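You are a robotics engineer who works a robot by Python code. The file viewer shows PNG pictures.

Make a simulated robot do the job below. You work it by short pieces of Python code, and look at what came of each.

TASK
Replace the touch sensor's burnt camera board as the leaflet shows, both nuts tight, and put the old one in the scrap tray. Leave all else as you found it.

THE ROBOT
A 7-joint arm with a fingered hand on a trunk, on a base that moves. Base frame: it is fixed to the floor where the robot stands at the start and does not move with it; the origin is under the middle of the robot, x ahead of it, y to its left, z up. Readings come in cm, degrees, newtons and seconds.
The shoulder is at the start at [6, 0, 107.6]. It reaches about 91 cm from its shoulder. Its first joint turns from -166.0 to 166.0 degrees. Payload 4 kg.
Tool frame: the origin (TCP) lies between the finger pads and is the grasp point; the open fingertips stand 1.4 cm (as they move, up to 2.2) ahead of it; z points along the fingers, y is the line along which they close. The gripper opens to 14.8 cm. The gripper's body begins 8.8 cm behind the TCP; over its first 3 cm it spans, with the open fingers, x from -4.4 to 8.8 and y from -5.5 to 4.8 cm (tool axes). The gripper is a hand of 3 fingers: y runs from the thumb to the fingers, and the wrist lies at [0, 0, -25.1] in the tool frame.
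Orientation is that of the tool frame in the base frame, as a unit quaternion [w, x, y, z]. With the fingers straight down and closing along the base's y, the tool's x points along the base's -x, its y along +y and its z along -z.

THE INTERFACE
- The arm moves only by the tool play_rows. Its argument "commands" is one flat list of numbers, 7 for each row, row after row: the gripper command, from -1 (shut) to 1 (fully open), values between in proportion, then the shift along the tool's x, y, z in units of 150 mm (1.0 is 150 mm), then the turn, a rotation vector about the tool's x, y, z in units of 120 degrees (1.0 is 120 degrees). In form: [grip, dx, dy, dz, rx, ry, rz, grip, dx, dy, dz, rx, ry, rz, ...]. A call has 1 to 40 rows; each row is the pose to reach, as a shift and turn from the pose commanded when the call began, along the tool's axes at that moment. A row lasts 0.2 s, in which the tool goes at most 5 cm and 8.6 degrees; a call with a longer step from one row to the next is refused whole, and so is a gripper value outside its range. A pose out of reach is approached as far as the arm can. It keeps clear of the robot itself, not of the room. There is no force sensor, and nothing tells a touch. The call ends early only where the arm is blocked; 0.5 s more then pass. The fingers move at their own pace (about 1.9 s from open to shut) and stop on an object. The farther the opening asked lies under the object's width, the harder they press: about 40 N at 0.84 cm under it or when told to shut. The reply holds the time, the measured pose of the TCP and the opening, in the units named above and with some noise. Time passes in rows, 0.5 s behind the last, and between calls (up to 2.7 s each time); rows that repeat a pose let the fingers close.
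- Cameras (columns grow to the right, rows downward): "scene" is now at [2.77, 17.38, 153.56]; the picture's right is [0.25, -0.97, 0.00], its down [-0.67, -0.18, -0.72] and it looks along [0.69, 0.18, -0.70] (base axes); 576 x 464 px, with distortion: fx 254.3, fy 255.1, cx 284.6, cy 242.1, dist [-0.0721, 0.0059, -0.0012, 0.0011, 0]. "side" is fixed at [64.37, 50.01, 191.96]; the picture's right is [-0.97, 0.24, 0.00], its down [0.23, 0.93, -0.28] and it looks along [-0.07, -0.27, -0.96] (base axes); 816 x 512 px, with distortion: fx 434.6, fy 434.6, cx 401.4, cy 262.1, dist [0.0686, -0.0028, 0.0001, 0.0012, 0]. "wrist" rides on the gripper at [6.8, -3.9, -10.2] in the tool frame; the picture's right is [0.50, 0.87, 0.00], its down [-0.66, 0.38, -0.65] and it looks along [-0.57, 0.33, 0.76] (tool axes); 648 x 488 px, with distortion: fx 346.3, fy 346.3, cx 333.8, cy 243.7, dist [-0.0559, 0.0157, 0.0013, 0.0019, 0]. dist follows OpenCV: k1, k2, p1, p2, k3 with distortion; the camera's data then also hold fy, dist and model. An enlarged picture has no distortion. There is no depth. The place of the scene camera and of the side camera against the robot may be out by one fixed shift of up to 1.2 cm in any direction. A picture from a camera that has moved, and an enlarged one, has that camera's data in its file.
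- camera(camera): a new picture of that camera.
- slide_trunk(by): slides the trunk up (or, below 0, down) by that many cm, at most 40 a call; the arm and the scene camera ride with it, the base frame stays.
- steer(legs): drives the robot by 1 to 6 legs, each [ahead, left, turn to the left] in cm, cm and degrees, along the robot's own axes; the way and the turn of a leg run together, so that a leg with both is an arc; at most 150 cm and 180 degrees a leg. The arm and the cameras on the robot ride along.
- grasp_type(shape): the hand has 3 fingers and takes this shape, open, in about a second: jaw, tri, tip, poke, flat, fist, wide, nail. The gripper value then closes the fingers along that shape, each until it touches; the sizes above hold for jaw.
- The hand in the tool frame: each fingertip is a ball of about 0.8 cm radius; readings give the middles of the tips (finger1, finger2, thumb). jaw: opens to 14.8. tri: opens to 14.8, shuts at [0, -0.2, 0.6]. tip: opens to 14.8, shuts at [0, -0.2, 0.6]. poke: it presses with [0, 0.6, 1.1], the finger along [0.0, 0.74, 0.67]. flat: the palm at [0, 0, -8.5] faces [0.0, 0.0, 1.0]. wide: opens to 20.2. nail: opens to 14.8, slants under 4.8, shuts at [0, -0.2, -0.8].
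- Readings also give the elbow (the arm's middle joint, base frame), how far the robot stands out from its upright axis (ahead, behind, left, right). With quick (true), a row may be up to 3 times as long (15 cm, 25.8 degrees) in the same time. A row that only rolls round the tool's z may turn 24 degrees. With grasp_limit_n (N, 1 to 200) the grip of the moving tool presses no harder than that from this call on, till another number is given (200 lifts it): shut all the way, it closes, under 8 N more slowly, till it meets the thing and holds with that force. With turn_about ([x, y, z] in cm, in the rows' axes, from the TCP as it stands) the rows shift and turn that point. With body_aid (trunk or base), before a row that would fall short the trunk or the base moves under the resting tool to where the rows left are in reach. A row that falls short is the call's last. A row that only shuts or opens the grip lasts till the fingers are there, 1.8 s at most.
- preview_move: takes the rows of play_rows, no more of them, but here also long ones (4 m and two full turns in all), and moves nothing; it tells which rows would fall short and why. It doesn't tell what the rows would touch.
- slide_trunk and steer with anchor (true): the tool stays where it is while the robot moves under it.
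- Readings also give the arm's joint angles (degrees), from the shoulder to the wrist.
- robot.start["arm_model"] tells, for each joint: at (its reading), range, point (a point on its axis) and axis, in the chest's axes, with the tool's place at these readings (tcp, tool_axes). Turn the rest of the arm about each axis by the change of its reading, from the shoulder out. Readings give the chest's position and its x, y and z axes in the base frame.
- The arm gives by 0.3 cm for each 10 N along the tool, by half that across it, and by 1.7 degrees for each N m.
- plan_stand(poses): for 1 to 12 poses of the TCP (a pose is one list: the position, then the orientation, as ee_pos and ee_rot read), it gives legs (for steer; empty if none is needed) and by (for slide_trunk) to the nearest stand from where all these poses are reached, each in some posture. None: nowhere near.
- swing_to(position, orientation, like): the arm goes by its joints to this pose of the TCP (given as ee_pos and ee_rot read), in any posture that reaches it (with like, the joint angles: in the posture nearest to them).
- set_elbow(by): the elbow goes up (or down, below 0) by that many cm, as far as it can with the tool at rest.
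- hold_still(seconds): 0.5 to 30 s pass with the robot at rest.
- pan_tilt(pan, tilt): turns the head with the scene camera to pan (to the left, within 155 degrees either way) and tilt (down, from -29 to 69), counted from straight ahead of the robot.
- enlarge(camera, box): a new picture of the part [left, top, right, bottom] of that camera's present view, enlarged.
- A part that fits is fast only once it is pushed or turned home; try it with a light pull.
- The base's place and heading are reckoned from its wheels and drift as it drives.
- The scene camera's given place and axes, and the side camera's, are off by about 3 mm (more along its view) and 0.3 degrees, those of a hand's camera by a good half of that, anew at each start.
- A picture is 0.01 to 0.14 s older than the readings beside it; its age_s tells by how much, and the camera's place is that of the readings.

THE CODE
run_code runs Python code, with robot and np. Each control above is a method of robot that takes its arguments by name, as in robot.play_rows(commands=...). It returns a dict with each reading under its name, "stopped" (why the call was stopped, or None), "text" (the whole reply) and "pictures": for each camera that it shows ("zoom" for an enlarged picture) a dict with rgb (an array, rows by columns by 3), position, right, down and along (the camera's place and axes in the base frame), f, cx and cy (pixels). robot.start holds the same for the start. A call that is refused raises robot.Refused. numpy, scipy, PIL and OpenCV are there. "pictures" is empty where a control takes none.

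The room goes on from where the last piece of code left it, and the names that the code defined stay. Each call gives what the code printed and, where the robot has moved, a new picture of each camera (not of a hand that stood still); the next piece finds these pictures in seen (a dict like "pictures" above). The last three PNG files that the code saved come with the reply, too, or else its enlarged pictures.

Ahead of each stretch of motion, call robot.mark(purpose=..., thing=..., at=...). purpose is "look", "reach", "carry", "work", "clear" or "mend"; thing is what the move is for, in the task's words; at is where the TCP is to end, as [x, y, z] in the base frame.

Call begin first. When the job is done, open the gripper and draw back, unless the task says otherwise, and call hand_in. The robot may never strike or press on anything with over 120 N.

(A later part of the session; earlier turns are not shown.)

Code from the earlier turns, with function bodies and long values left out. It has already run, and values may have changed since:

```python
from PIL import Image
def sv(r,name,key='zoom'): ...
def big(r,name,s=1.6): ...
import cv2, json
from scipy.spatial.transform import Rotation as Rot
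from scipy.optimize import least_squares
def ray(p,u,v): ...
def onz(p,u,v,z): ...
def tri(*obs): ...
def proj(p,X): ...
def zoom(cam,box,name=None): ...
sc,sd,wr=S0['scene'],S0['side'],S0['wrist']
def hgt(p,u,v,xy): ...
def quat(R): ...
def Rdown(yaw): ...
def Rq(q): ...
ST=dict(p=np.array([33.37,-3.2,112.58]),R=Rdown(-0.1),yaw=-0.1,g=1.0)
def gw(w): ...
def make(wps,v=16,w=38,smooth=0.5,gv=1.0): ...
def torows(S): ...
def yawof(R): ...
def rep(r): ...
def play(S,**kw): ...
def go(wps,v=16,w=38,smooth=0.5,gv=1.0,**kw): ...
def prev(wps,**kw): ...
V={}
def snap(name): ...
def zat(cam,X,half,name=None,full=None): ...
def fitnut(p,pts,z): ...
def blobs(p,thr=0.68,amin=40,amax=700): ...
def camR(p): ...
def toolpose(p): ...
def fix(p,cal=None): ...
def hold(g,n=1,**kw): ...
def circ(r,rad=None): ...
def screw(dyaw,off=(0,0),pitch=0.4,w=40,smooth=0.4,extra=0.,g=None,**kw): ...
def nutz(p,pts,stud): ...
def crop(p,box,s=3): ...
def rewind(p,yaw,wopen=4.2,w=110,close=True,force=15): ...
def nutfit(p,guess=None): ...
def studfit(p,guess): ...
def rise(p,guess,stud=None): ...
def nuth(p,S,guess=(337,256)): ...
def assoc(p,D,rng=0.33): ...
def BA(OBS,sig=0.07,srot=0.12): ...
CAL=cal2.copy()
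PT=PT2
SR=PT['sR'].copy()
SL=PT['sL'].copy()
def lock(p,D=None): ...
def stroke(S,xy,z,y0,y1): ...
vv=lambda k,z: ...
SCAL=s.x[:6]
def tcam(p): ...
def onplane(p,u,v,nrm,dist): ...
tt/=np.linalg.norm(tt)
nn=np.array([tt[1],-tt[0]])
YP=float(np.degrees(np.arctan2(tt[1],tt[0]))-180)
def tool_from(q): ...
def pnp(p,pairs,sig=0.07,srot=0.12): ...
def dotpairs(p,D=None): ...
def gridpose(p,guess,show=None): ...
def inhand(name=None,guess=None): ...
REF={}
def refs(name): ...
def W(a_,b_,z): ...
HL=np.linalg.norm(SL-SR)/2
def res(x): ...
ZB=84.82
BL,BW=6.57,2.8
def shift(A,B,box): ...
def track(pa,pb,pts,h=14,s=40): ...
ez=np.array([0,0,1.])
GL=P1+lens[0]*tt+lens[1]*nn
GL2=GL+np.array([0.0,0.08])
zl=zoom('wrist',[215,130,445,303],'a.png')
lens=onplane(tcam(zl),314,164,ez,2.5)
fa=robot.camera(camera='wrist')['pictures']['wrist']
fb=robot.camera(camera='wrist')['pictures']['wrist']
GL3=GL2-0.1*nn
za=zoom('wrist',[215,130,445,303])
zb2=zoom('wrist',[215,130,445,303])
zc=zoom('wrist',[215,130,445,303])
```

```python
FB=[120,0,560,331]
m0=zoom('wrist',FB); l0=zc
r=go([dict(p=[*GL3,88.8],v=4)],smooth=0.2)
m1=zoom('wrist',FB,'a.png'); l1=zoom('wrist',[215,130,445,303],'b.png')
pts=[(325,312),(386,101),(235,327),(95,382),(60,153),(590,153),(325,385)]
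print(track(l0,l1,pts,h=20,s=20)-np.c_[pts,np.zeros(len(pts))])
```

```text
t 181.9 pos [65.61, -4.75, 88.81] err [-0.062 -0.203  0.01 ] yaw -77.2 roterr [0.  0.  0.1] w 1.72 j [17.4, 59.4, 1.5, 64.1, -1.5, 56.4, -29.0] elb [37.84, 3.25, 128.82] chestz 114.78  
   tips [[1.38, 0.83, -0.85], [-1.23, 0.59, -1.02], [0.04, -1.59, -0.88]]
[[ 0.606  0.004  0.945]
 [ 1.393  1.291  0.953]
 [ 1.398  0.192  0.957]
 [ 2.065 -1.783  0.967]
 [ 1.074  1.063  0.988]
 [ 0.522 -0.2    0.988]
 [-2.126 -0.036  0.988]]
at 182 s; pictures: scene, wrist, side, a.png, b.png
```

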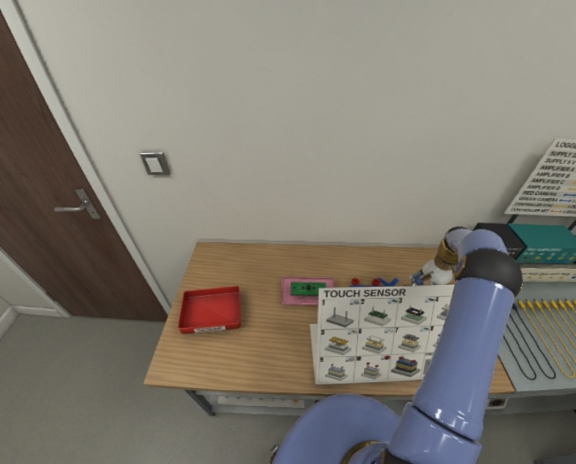

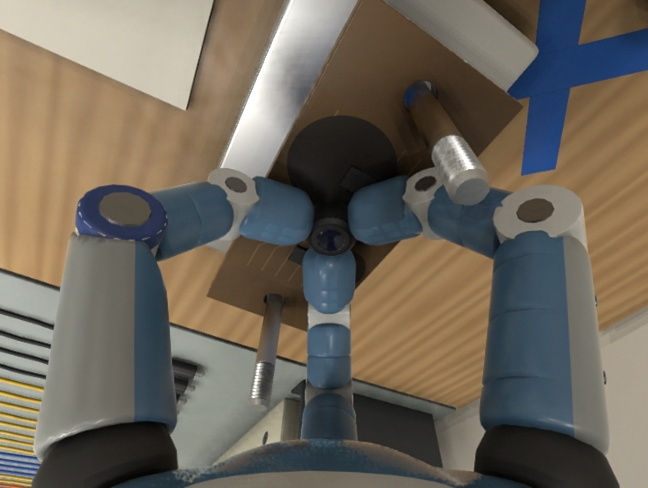

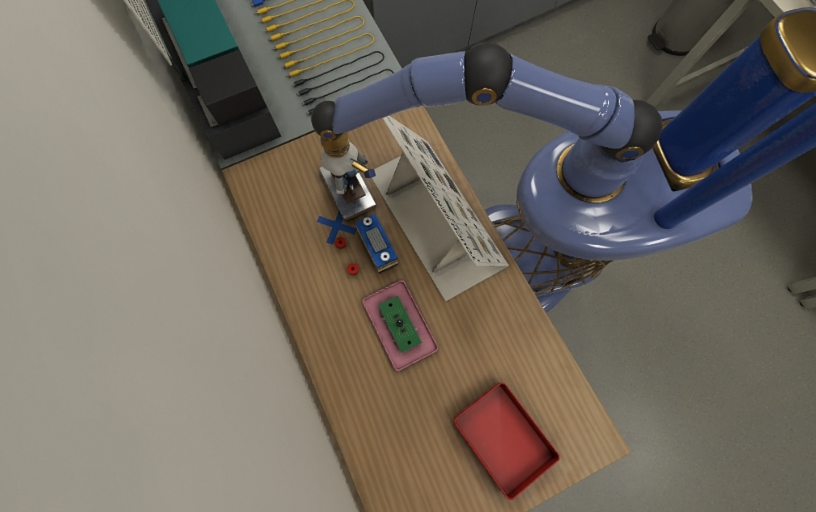

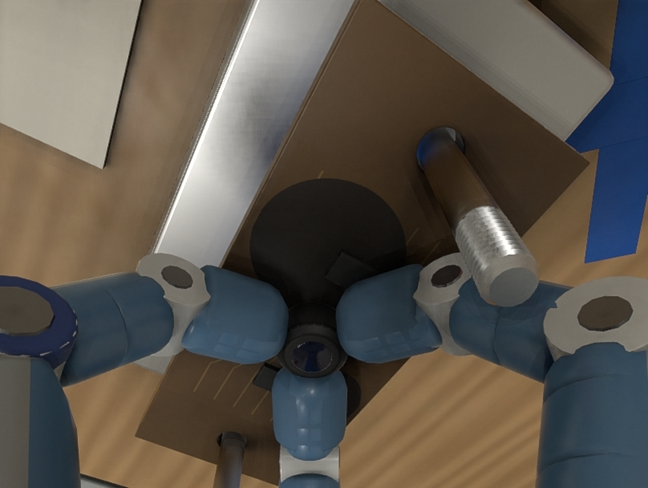

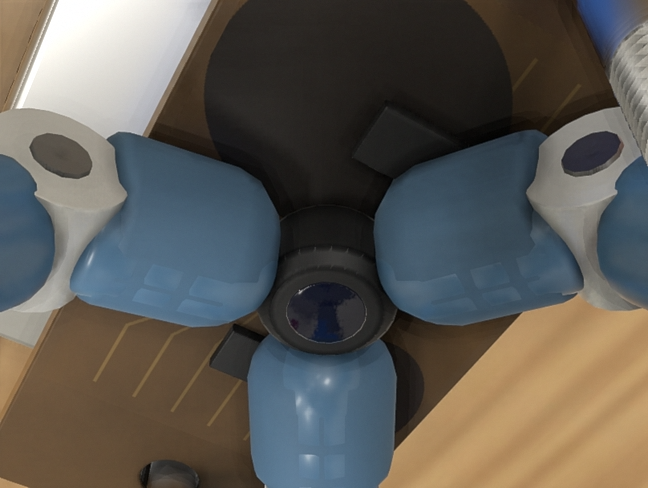

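```python
r=go([dict(p=[*GL3,93.5],v=4)],smooth=0.3)
l2=zoom('wrist',[215,130,445,303],'b.png'); print(track(l0,l2,pts,h=20,s=20)-np.c_[pts,np.zeros(len(pts))])
f=refs('oldtop2'); f['zM']=zoom('wrist',FB,'a.png'); f['hL']=zoom('wrist',[365,55,475,138]); f['hR']=zoom('wrist',[215,260,325,343]); Image.fromarray(np.hstack([f['hL']['rgb'],f['hR']['rgb']])).save('c.png')
sq=fix(sd,SCAL); zsc=zoom('side',[435,370,580,510]); sq=fix(zsc,SCAL); Image.fromarray(zsc['rgb']).save('d.png')
```

```text
t 183.8 pos [65.71, -4.59, 93.39] err [ 0.038 -0.043 -0.11 ] yaw -77.2 roterr [0.  0.  0.1] w 1.72 j [17.4, 55.3, 1.6, 63.4, -1.5, 61.2, -29.0] elb [36.84, 3.36, 131.0] chestz 114.78  
   tips [[1.38, 0.83, -0.85], [-1.23, 0.59, -1.02], [0.04, -1.59, -0.88]]
[[-0.899 -0.13   0.936]
 [ 2.181 -0.737  0.952]
 [-0.985  0.449  0.944]
 [-2.922  1.196  0.965]
 [ 0.965  1.134  0.982]
 [ 1.219  0.117  0.988]
 [-3.821 -0.578  0.976]]
at 184 s; pictures: scene, wrist, side, a.png, c.png, d.png
```

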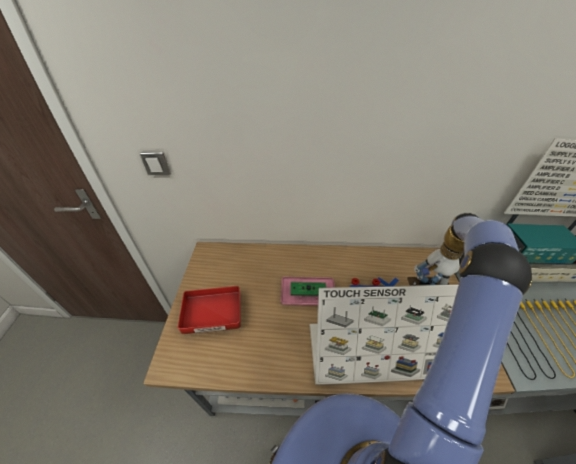

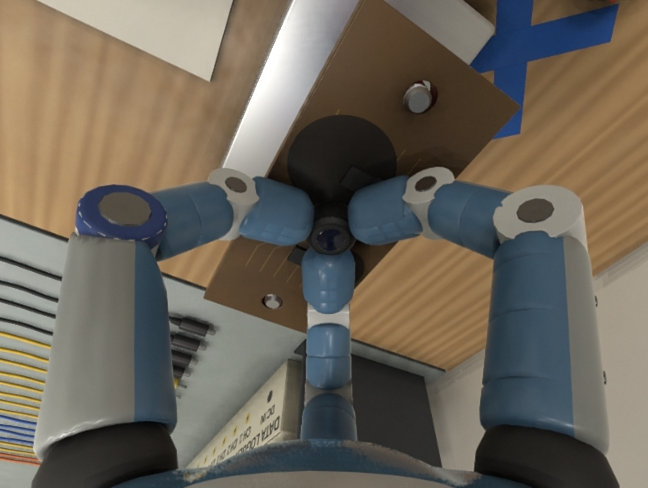

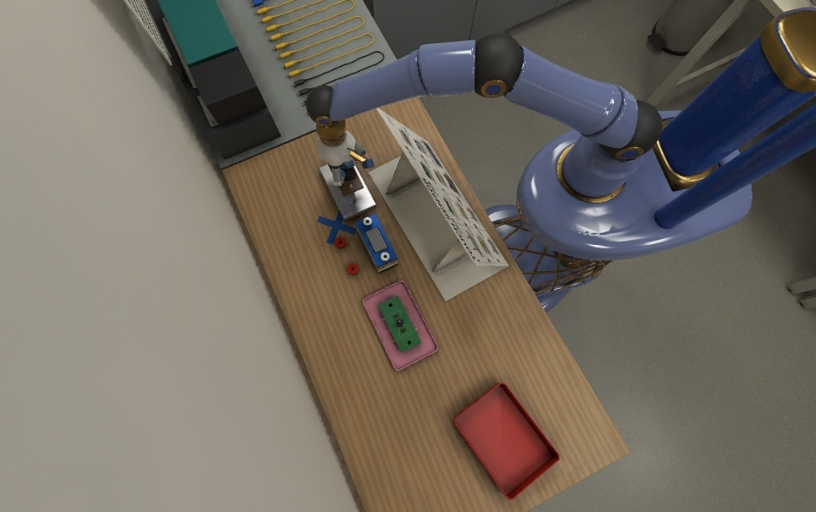

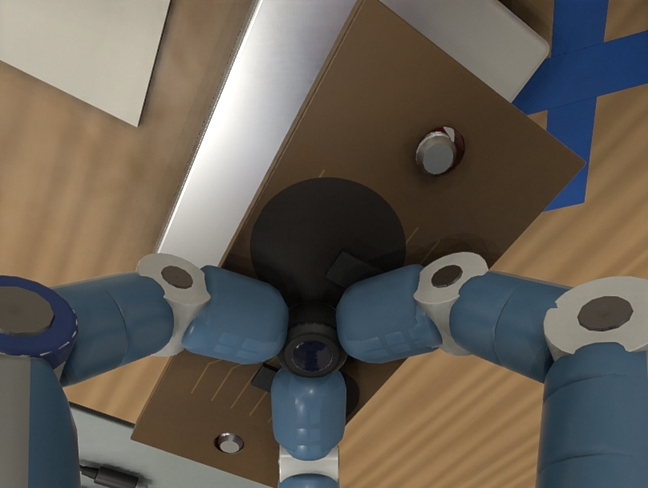

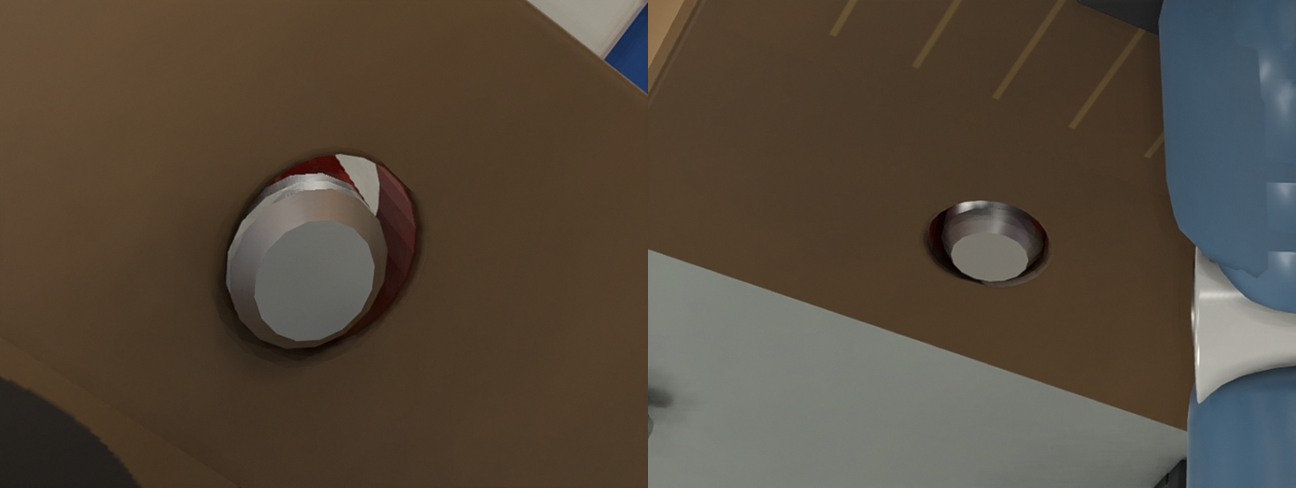

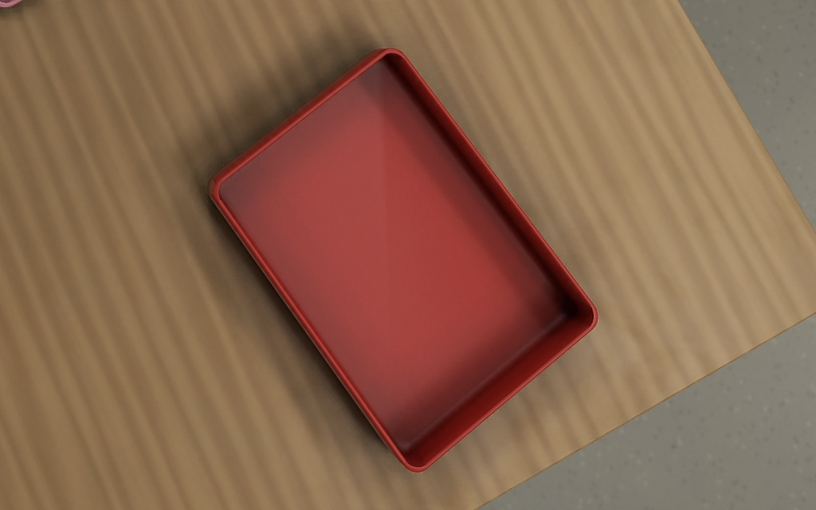

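```python
zsn=zoom('scene',[170,275,255,343],'a.png')
for z_ in (85,86): 
    Q=np.array([onz(sq,*q_,z_) for q_ in [(390,44),(205,186),(415,476),(601,317)]]); print(z_,Q[:,:2].round(1).tolist(),Q.mean(0),np.linalg.norm(Q[0]-Q[1]),np.linalg.norm(Q[1]-Q[2]),np.degrees(np.arctan2(*(Q[2]+Q[3]-Q[0]-Q[1])[1::-1])))
```

```text
85 [[40.6, 53.8], [54.3, 59.2], [46.6, 77.8], [33.0, 72.2]] [43.598 65.743 85.   ] 14.676693474446322 20.083690392162197 112.60982057753338
86 [[40.8, 53.8], [54.4, 59.1], [46.7, 77.5], [33.3, 71.9]] [43.788 65.592 86.   ] 14.53894340594037 19.8951922313067 112.60982057753338
at 184 s; pictures: a.png
```

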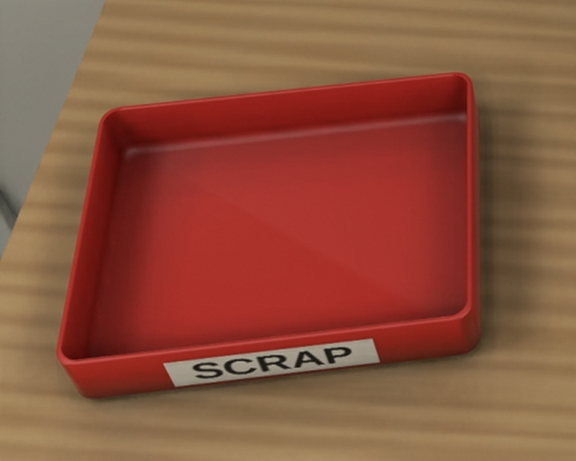

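```python
print(tri((zsn,472,71),(sq,205,186)),tri((zsn,472,313),(sq,390,44)),tri((zsn,58,360),(sq,601,317)))
Xr=tri((zsn,472,313),(sq,390,44))[0]; print('bottom',hgt(zsn,476,350,Xr[:2]))
ts=np.array([np.cos(np.radians(112.6)),np.sin(np.radians(112.6))]); ns=np.array([ts[1],-ts[0]]); SC=np.array([43.8,65.6])+1.1*ns-0.9*ts; print(SC)
wp=[dict(p=[*GL3,96.3],v=4),dict(p=[61,30,96.3],v=17),dict(p=[54,51,95],yaw=-71),dict(p=[*SC,91.5],yaw=-67.4),dict(p=[*SC,85],v=8)]
prev(wp,v=17,smooth=0.7)
```

```text
(array([54.234, 59.365, 85.611]), [0.22, 0.22]) (array([40.666, 53.991, 85.616]), [0.19, 0.19]) (array([33.226, 72.046, 86.182]), [0.16, 0.16])
bottom [40.415 54.354 82.104]
[45.161 65.192]
33 rows
every row is in reach
fingertips at the last pose, as now bent (base frame): [[45.6, 66.7, 85.9], [46.4, 64.3, 86.0], [43.9, 64.5, 85.9]]
at 184 s; pictures: scene, wrist, side
```

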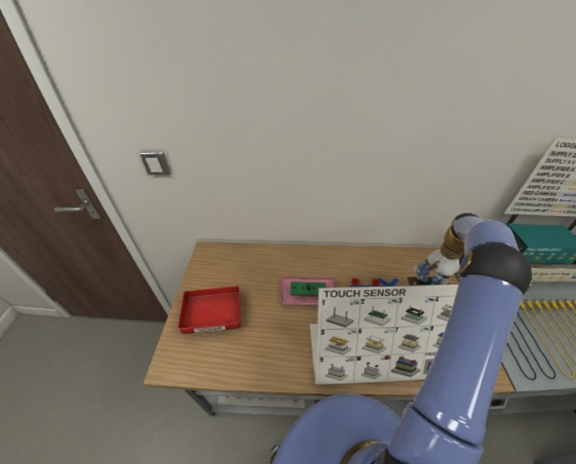

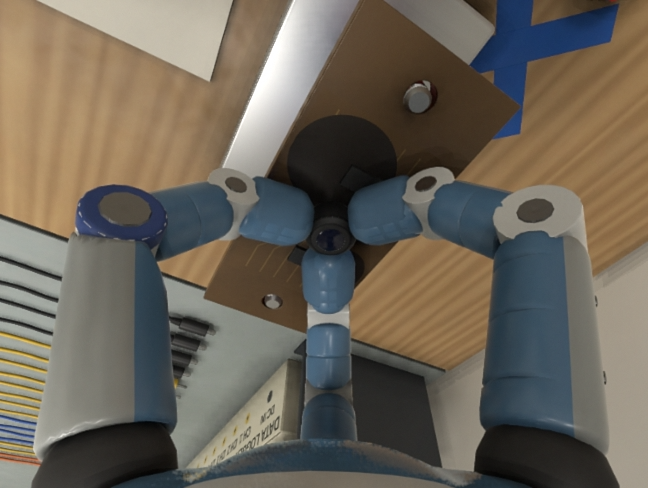

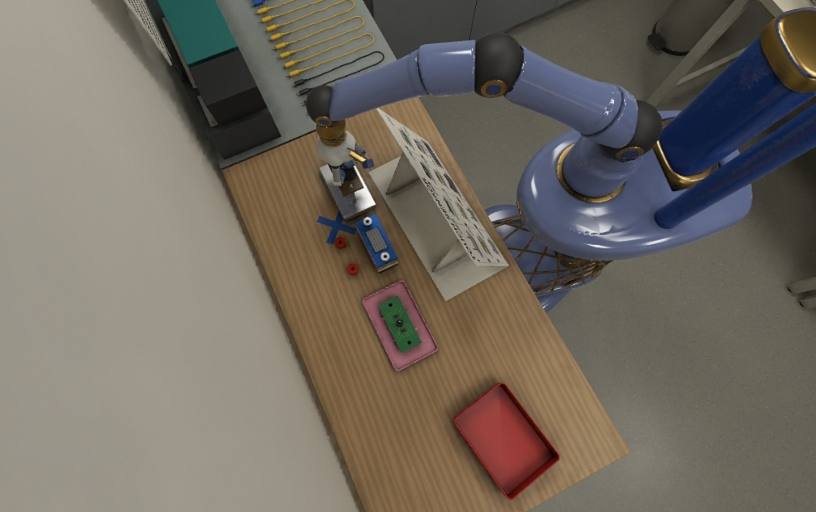

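```python
robot.mark(purpose='carry',thing='burnt camera board: into the scrap tray',at=[*map(float,SC),83.2])
wp=[dict(p=[*GL3,96.5],v=3),dict(p=[61.5,30,96.5],v=16),dict(p=[54,51,95],yaw=-71),dict(p=[*SC,91.5],yaw=-67.4),dict(p=[*SC,84.3],v=7)]
r=go(wp,v=16,smooth=0.7)
l3=zoom('wrist',[215,130,445,303],'b.png'); print(track(l0,l3,pts,h=20,s=20)-np.c_[pts,np.zeros(len(pts))]); zoom('scene',[170,260,255,343],'a.png')
V['bare']=zoom('side',[280,140,416,225],'c.png')
```

```text
t 191.5 pos [45.34, 65.29, 84.28] err [ 0.179  0.098 -0.02 ] yaw -67.4 roterr [ 0.41 -0.   -0.01] w 1.54 j [-53.8, 75.0, 3.6, 40.7, -3.7, 64.2, 33.5] elb [27.86, 39.87, 120.2] chestz 114.8  
   tips [[1.38, 0.83, -0.85], [-1.08, 0.64, -0.9], [0.01, -1.58, -0.96]]
[[ 0.661 -7.093  0.877]
 [ 6.089 -3.892  0.84 ]
 [ 6.243 -4.62   0.857]
 [-0.95  -7.932  0.957]
 [11.425  3.799  0.775]
 [-4.    -3.025  0.893]
 [-6.681 -0.164  0.861]]
at 192 s; pictures: scene, wrist, side, b.png, a.png, c.png
```

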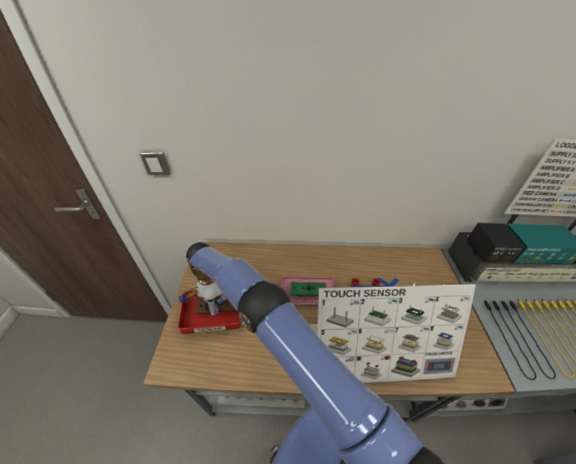

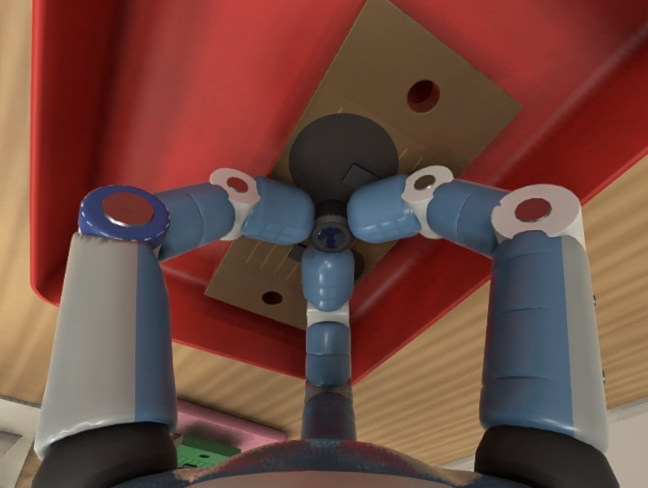

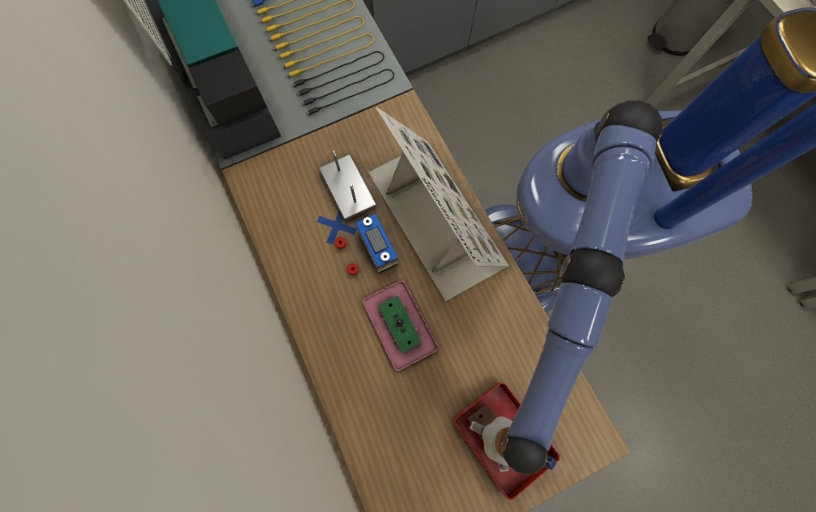

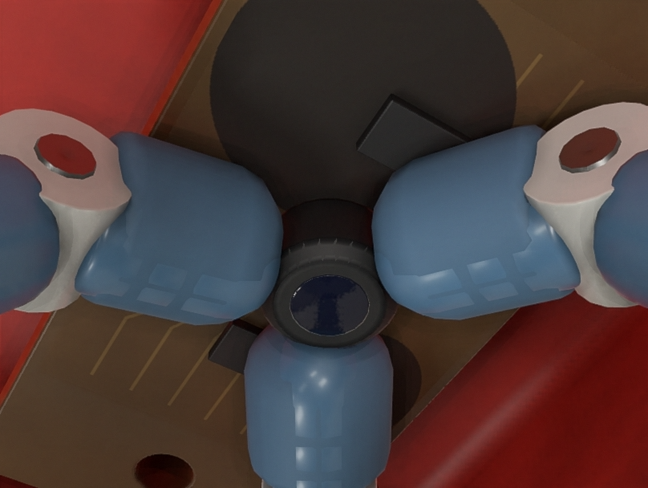

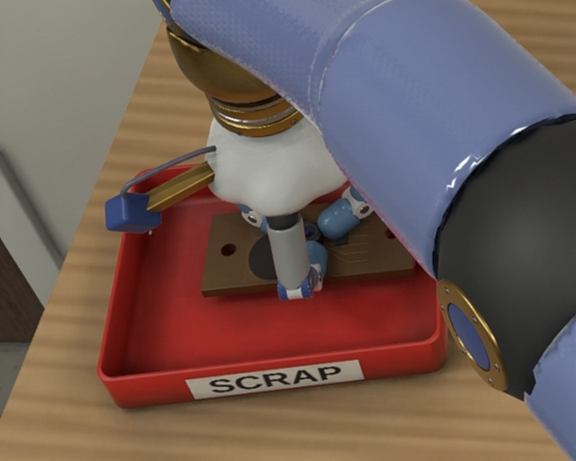

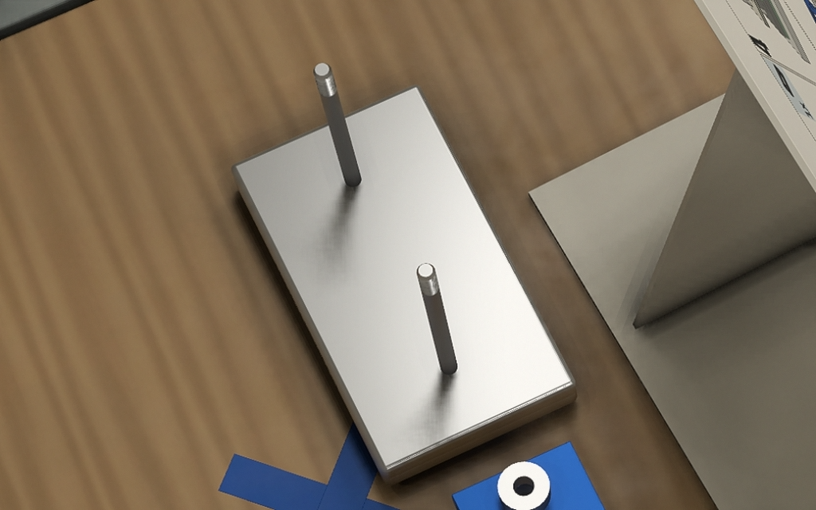

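```python
r=play([*make([dict(p=[*SC,83.25],T=0.4)],smooth=0.2),np.r_[SC,83.25,-67.4,-1],np.r_[SC,83.25,-67.4,gw(3.2)]],grasp_limit_n=15)
zoom('wrist',FB,'a.png')
NBC=(PT['hR']+PT['hL'])[:2]/2; dB=(PT['hL']-PT['hR'])[:2]; YB=float(np.degrees(np.arctan2(dB[1],dB[0]))-180); print(NBC,YB)
robot.mark(purpose='reach',thing='new camera board',at=[*map(float,NBC),84.3])
r=go([dict(dz=5.5,v=10),dict(p=[52,54,91]),dict(p=[*NBC,90.5],yaw=YB),dict(p=[*NBC,88.3],v=7)],v=17,smooth=0.5)
p=snap('v20'); V['v20']['zM']=zoom('wrist',FB,'b.png'); zoom('side',[435,370,580,510],'c.png')
```

```text
t 193.8 pos [45.53, 65.1, 83.13] err [ 0.369 -0.092 -0.12 ] yaw -67.4 roterr [ 0.44 -0.16 -0.01] w 3.11 j [-53.7, 76.0, 3.6, 40.4, -3.7, 63.4, 33.5] elb [28.2, 39.89, 119.47] chestz 114.8  
   tips [[2.12, 1.17, -0.85], [-2.0, 1.09, -0.75], [-0.02, -2.41, -0.82]]
[60.683 34.968] -77.07345435001994
t 197.5 pos [60.91, 34.98, 88.24] err [ 0.227  0.012 -0.06 ] yaw -77.1 roterr [0.07 0.09 0.15] w 3.2 j [-22.0, 55.2, 1.8, 74.2, -1.8, 50.6, 11.0] elb [36.0, 23.94, 130.99] chestz 114.8  
   tips [[2.12, 1.17, -0.85], [-2.11, 1.21, -0.84], [-0.02, -2.41, -0.82]]
at 198 s; pictures: scene, wrist, side, a.png, b.png, c.png
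```

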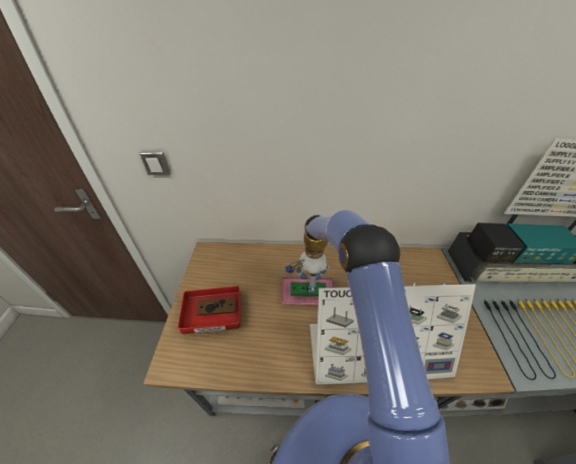

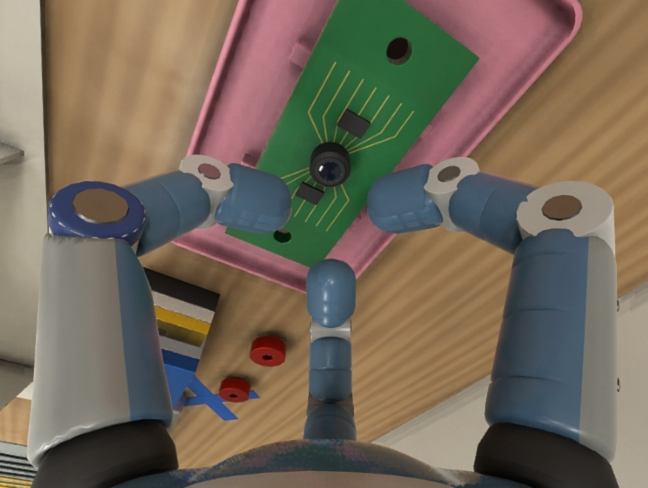

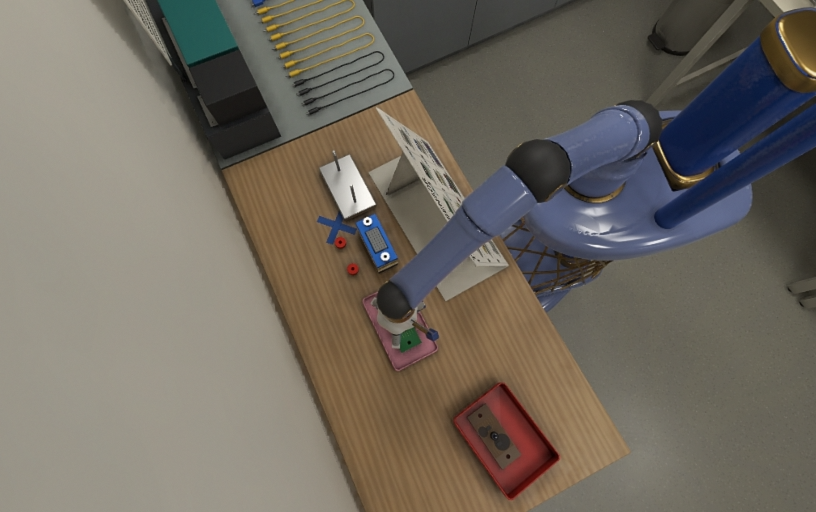

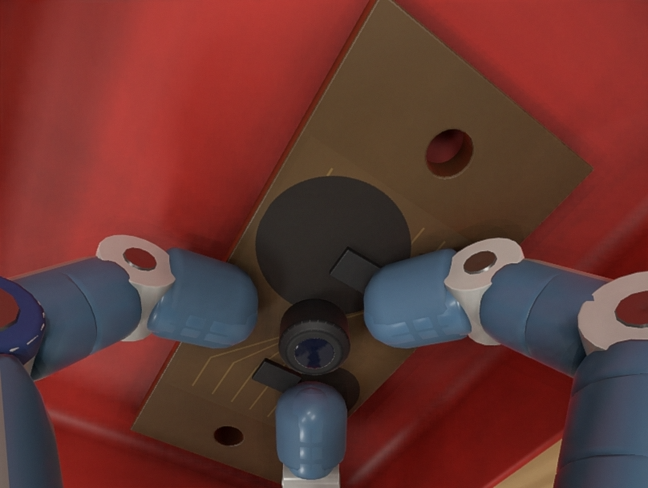

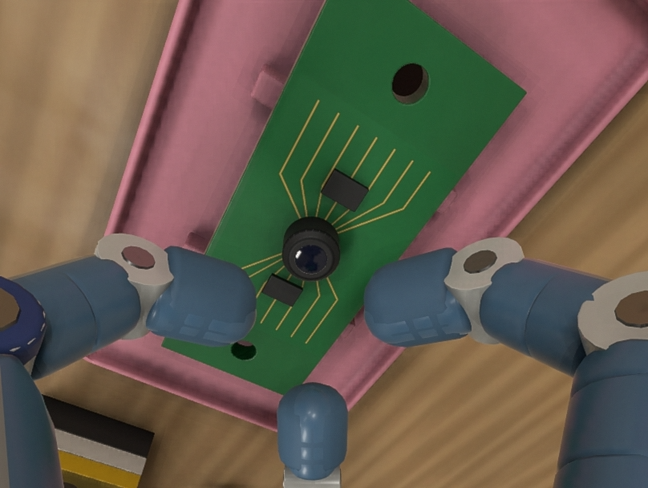

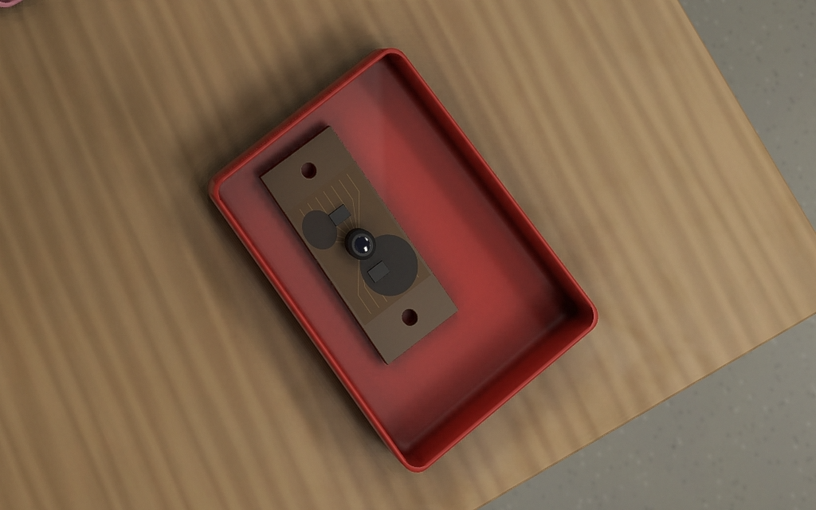

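```python
e=V['v20']; e['hL']=zoom('wrist',[345,10,453,91]); e['hR']=zoom('wrist',[220,195,328,276]); e['l']=zoom('wrist',[277,125,385,206])
Image.fromarray(np.hstack([e['hL']['rgb'],e['hR']['rgb']])).save('a.png'); Image.fromarray(e['l']['rgb']).save('b.png')
e['pile']=zoom('wrist',[135,255,275,425],'c.png')
```

```text
at 198 s; pictures: a.png, b.png, c.png
```

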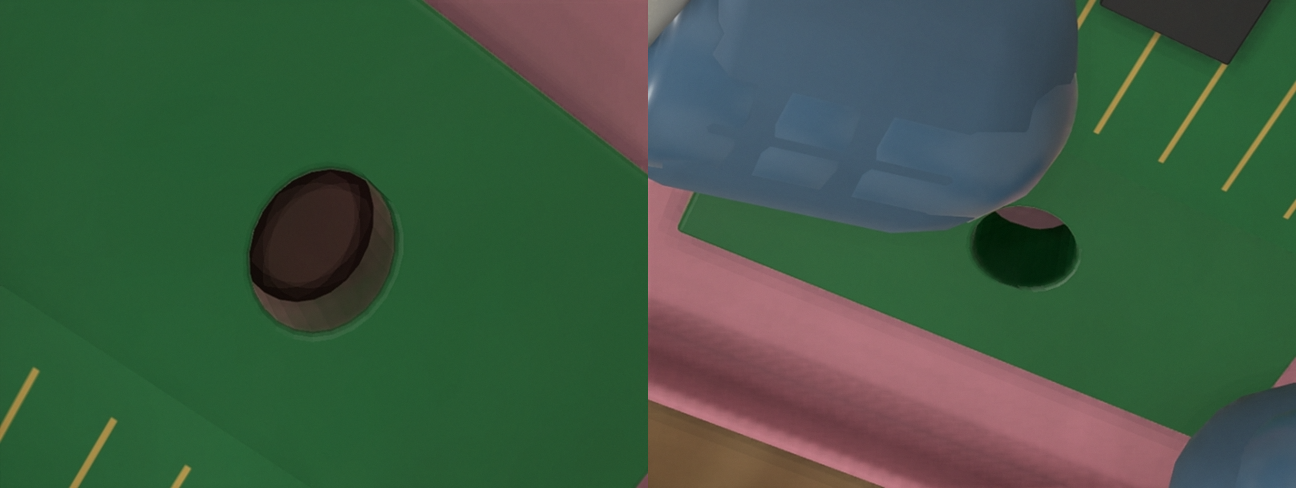

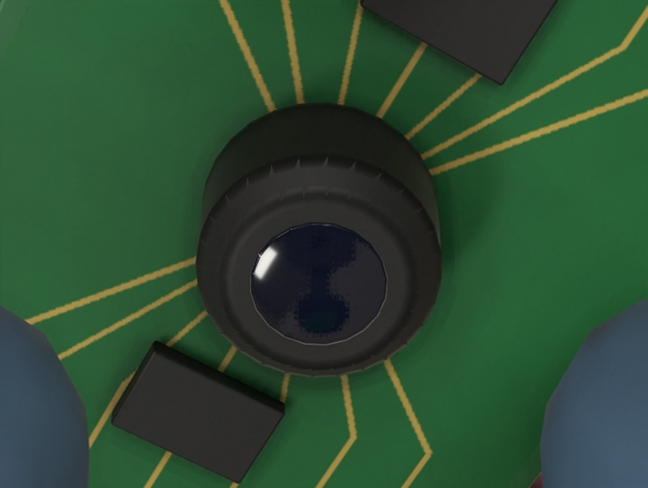

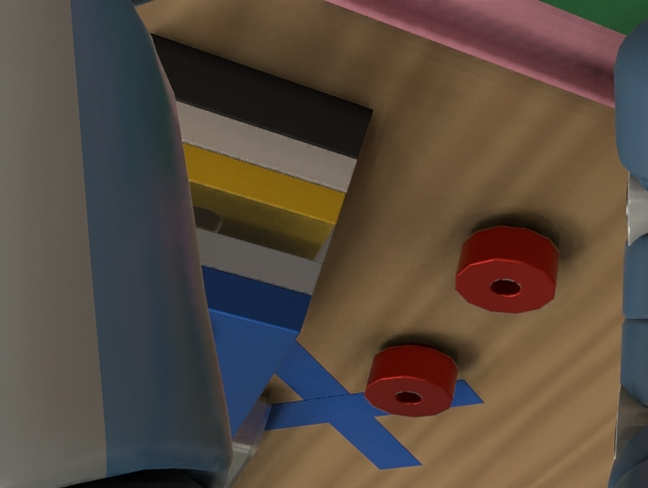

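```python
def bodyfit(prs,x0,tilt=3.0):
    """pose of a body in the tool frame from (picture, point in body, pixel, sigma)"""
    def res(x):
        R=Rot.from_rotvec(x[3:],degrees=True)
        return np.r_[np.concatenate([(proj(tcam(p),R.apply(X)+x[:3])[0]-uv)/s for p,X,uv,s in prs]),x[3:5]/tilt]
    o=least_squares(res,np.array(x0,float)+1e-2,method='lm'); print('pose',o.x,'rms %.2f'%np.sqrt(np.mean(o.fun**2))); return o.x
prs=[(e['hL'],(HL,0,0),(324,252),1.5),(e['hR'],(-HL,0,0),(377,248),1.5),(e['hR'],(-BL,-BW,0),(30,230),3),(e['zM'],(BL,BW,0),(526,93),1.5),(e['l'],(0,0,-1.0),(318.5,284),2)]
xb=bodyfit(prs,[0,0,4,0,0,0],0.3)
```

```text
pose [ 0.52  -0.311  4.098  0.116  0.358 -0.09 ] rms 0.81
at 198 s; pictures: none, as the robot has not moved
```

```python
GN=ST['p'][:2]+0.5*tt-0.27*nn
r=go([dict(p=[*GN,86.2],v=5),dict(p=[*GN,84.0],v=3)],smooth=0.3)
za=zoom('wrist',[215,130,445,303],'a.png'); print(onplane(tcam(za),316,312,ez,-0.85))
```

```text
t 199.3 pos [60.39, 35.43, 84.32] err [0.081 0.034 0.32 ] yaw -77.1 roterr [ 0.09 -0.07 -0.01] w 3.22 j [-22.7, 59.4, 1.7, 74.0, -1.9, 46.6, 11.7] elb [36.74, 24.46, 129.07] chestz 114.81  
   tips [[2.12, 1.17, -0.85], [-1.97, 1.2, -0.78], [-0.02, -2.41, -0.82]]
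[-0.013 -0.103 -0.85 ]
at 199 s; pictures: scene, wrist, side, a.png
```

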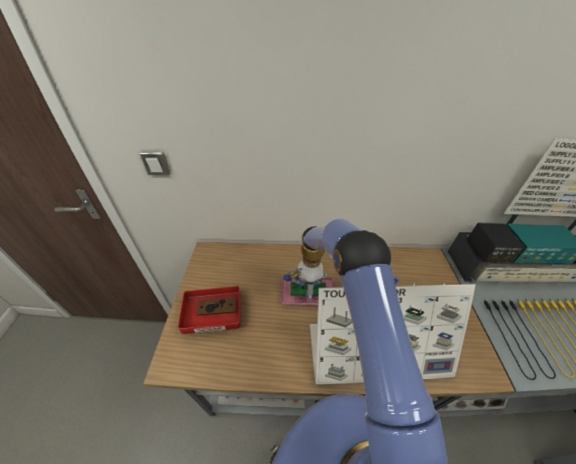

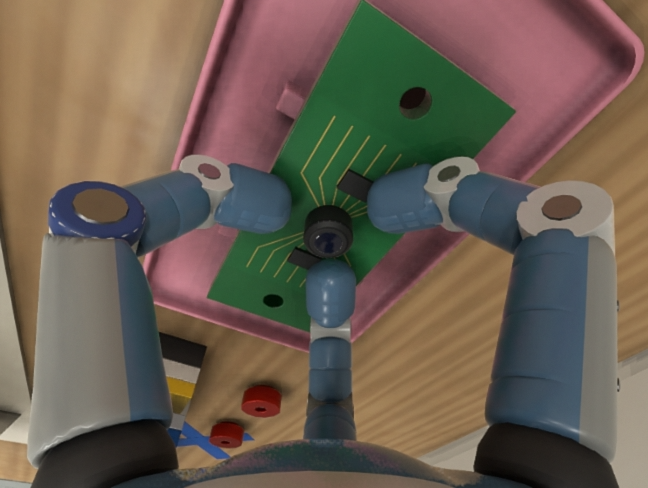

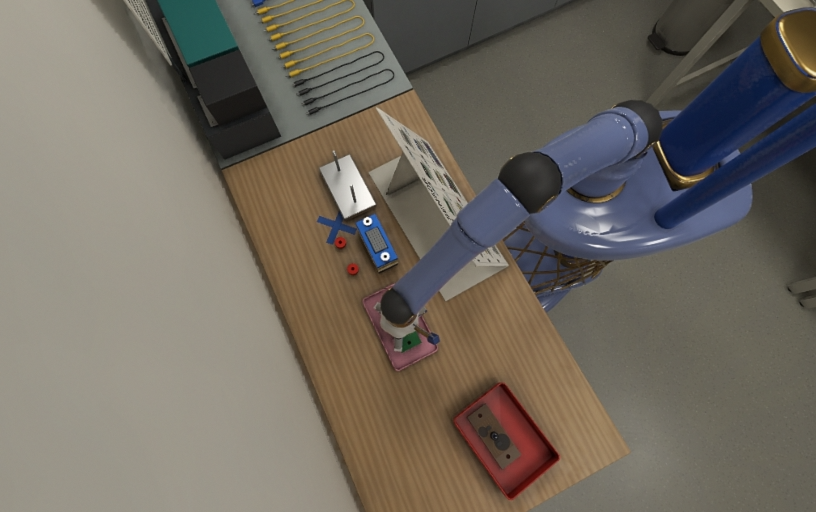

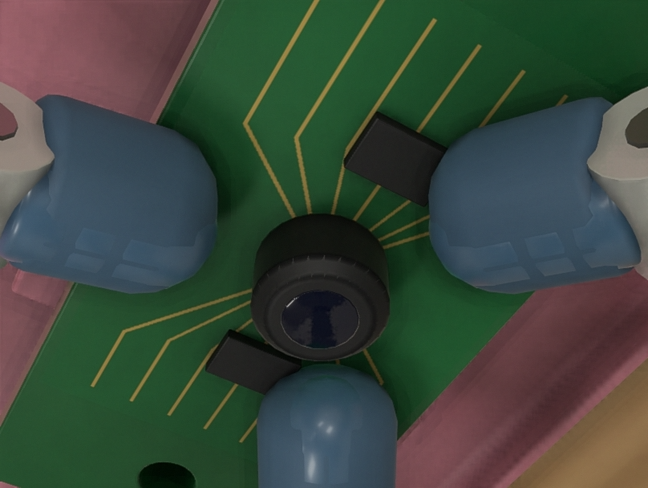

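```python
Image.fromarray(np.vstack([np.hstack([REF[k]['A']['rgb'],REF[k]['B']['rgb']]) for k in ('oldtop','oldtop2')])).save('a.png')
```

```text
at 199 s; pictures: a.png
```

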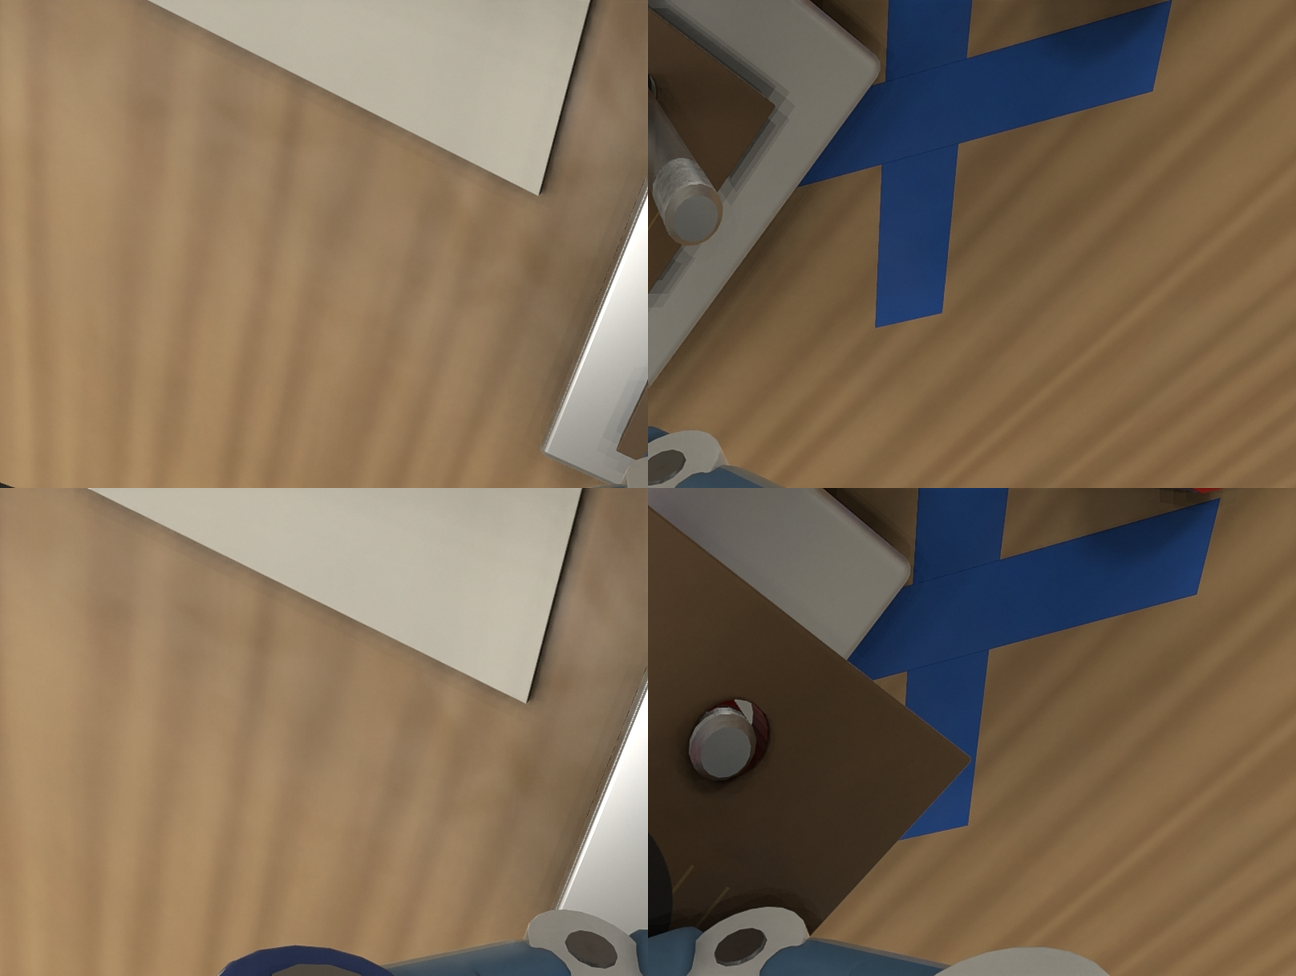

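```python
def sub(p,uv,w=7):
    g=p['rgb'].astype(np.float32); g=(g[...,2]-0.6*g[...,0]) if True else g
    g=cv2.GaussianBlur(g,(0,0),0.8)
    return cv2.cornerSubPix(g,np.array([[uv]],np.float32),(w,w),(-1,-1),(3,50,0.005)).ravel().astype(float)
LM0={'oldtop':dict(F=('A',539,195),Xa=('B',319,58),Xb=('B',311,144),Xc=('B',234,164),Xd=('B',505,91),Xe=('B',294,312),Xf=('B',228,327)),
 'oldtop2':dict(F=('A',527,215),Xa=('B',352,72),Xb=('B',341,161),Xc=('B',258,184),Xd=('B',549,106),Xe=('B',320,336)),
 'old92':dict(F=('A',466,219),Xa=('B',355,55),Xb=('B',344,154),Xc=('B',255,178),Xd=('B',572,91)),
 'old85':dict(F=('A',340,326),Xa=('B',526,118),Xb=('B',494,245),Xc=('B',372,276)),
 'top':dict(F=('A',486,184),Xa=('B',293,36),Xb=('B',286,126),Xc=('B',207,148),Xd=('B',487,68))}
ST_OBS={'oldtop':[(REF['oldtop']['hL'],SL,(299,258),1.5),(REF['oldtop']['hR'],SR,(324,247),1.5)],
 'oldtop2':[(REF['oldtop2']['hL'],SL,(314,280),1.5),(REF['oldtop2']['hR'],SR,(341,257),1.5)],
 'old92':[(V['v15']['sL'],SL,(297,272),1.5),(V['v15']['sR'],SR,(318,240.5),1.5)],
 'old85':[(V['v16']['sL'],SL,(258,223),3)]+[(V['v16']['zM'],X,uv,1.5) for X,uv in [(W(HL,0,ZB),(381,118)),(W(-HL,0,ZB),(199,418)),(W(BL,BW,ZB),(526,129)),(W(-BL,-BW,ZB),(106,411)),(W(-BL,BW,ZB),(259,463))]],'top':[]}
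LO={k:{n:(REF[k][z],sub(REF[k][z],(u,v))) for n,(z,u,v) in d_.items()} for k,d_ in LM0.items()}
print({k:{n:(LO[k][n][1]-LM0[k][n][1:]).round(1).tolist() for n in LO[k]} for k in LO})
vs=list(LO); ln=list(LM0['oldtop'])
X0=np.array([onz(fix(LO['oldtop'][n][0]),*LO['oldtop'][n][1],82.5 if n=='F' else 82.0) for n in ln])
def res(x):
    dv=x[:6*len(vs)].reshape(-1,6); X=x[6*len(vs):].reshape(-1,3); out=[(dv/np.array([.1]*3+[.13]*3)).ravel(),(X[2:,2]-X[1,2])/0.02]
    for i,k in enumerate(vs):
        for n,(p,uv) in LO[k].items(): out.append((proj(fix(p,CAL+dv[i]),X[ln.index(n)])[0]-uv)/0.4)
        for p,Xs,uv,s in ST_OBS[k]: out.append((proj(fix(p,CAL+dv[i]),Xs)[0]-uv)/s)
    return np.concatenate(out)
o=least_squares(res,np.r_[np.zeros(6*len(vs)),X0.ravel()]); print('rms',np.sqrt(np.mean(o.fun**2)))
LM=dict(zip(ln,o.x[6*len(vs):].reshape(-1,3))); print(LM)
for i,k in enumerate(vs):
    dv=o.x[6*i:6*i+6]; t,R=tool_from(fix(REF[k]['A'],CAL+dv)); REF[k]['pose']=(t,R); print(k,dv.round(2),'tool-cmd',t-REF[k]['st']['p'],Rot.from_matrix(R@Rdown(YP).T).as_rotvec(degrees=True))
def locate(show=False,extra=[]):
    P={'A':zoom('wrist',[0,0,260,196]),'B':zoom('wrist',[388,0,648,196])}; obs=[]
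    for n,X in LM.items():
        p=P['A' if n=='F' else 'B']; uv=proj(fix(p),X)[0]
        if not(9<uv[0]<638 and 9<uv[1]<478): continue
        s1=sub(p,uv,11); s2=sub(p,s1,7)
        if np.linalg.norm(s2-uv)<11 and np.linalg.norm(s2-s1)<1.0 and np.linalg.norm(s2-uv)>1e-3: obs.append((n,p,X,s2))
    while True:
        x,er=pnp(None,[(p,X,uv,0.4) for n,p,X,uv in obs]+extra,0.1,0.13)
        e_=[np.linalg.norm(proj(fix(p,CAL+x),X)[0]-uv) for n,p,X,uv in obs]
        if max(e_)<1.2 or len(obs)<=3: break
        obs.pop(int(np.argmax(e_)))
    t,R=tool_from(fix(P['A'],CAL+x)); print('located by',[o_[0] for o_ in obs],np.round(e_,1),'tool',t,'tool-cmd',t-ST['p'],'rot',Rot.from_matrix(R@Rdown(ST['yaw']).T).as_rotvec(degrees=True))
    if show: Image.fromarray(np.hstack([P['A']['rgb'],P['B']['rgb']])).save(show)
    return t,R
t,R=REF['top']['pose']; Rh,th=REF['top']['H']
for sgn,S_ in ((1,SL),(-1,SR)): print('pile hole at lift-off minus stud',t+R@(th+Rh@np.array([sgn*HL,0,6.0]))-S_)
```

```text
{'oldtop': {'F': [-1.4, 0.4], 'Xa': [-0.4, -0.4], 'Xb': [-1.0, -0.8], 'Xc': [-0.6, 0.2], 'Xd': [-0.9, -0.4], 'Xe': [-0.5, 0.3], 'Xf': [-1.0, 0.2]}, 'oldtop2': {'F': [-1.7, 0.1], 'Xa': [-0.3, -0.9], 'Xb': [-0.4, 0.0], 'Xc': [0.8, -1.2], 'Xd': [-1.0, -0.2], 'Xe': [-0.7, 0.6]}, 'old92': {'F': [-1.5, 0.9], 'Xa': [-0.7, 0.1], 'Xb': [-1.1, 0.0], 'Xc': [-1.2, 0.7], 'Xd': [-1.5, 0.3]}, 'old85': {'F': [2.1, 5.3], 'Xa': [-1.6, -0.1], 'Xb': [-0.1, 0.4], 'Xc': [-0.5, 0.0]}, 'top': {'F': [-0.2, 0.6], 'Xa': [-1.3, -0.9], 'Xb': [-0.8, -0.6], 'Xc': [-1.5, -0.1], 'Xd': [-0.7, 0.6]}}
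rms 0.6905938753836488
{'F': array([59.069, -8.089, 82.026]), 'Xa': array([70.5  ,  6.585, 81.79 ]), 'Xb': array([72.095,  5.526, 81.787]), 'Xc': array([71.073,  3.91 , 81.785]), 'Xd': array([74.546,  9.408, 81.79 ]), 'Xe': array([75.909,  3.01 , 81.79 ]), 'Xf': array([74.871,  1.429, 81.79 ])}
oldtop [-0.01  0.07  0.04 -0.19  0.04  0.12] tool-cmd [ 0.099 -0.034 -0.037] [-0.025 -0.172  0.102]
oldtop2 [ 0.11  0.05  0.06 -0.12  0.07  0.07] tool-cmd [ 0.084 -0.046  0.041] [-0.037 -0.205  0.106]
old92 [-0.07  0.04 -0.02 -0.16  0.04  0.02] tool-cmd [ 0.049 -0.141 -0.168] [ 0.122  0.03  -0.382]
old85 [-0.02  0.16  0.05  0.06 -0.15  0.25] tool-cmd [ 0.094 -0.08   0.157] [ 0.142  0.072 -0.629]
top [ 0.14  0.13  0.03 -0.08  0.08  0.08] tool-cmd [ 0.265 -0.04  -0.058] [ 0.219 -0.09  -0.191]
pile hole at lift-off minus stud [-0.06   0.031  0.119]
pile hole at lift-off minus stud [-0.058  0.032  0.024]
at 199 s; pictures: none, as the robot has not moved
```

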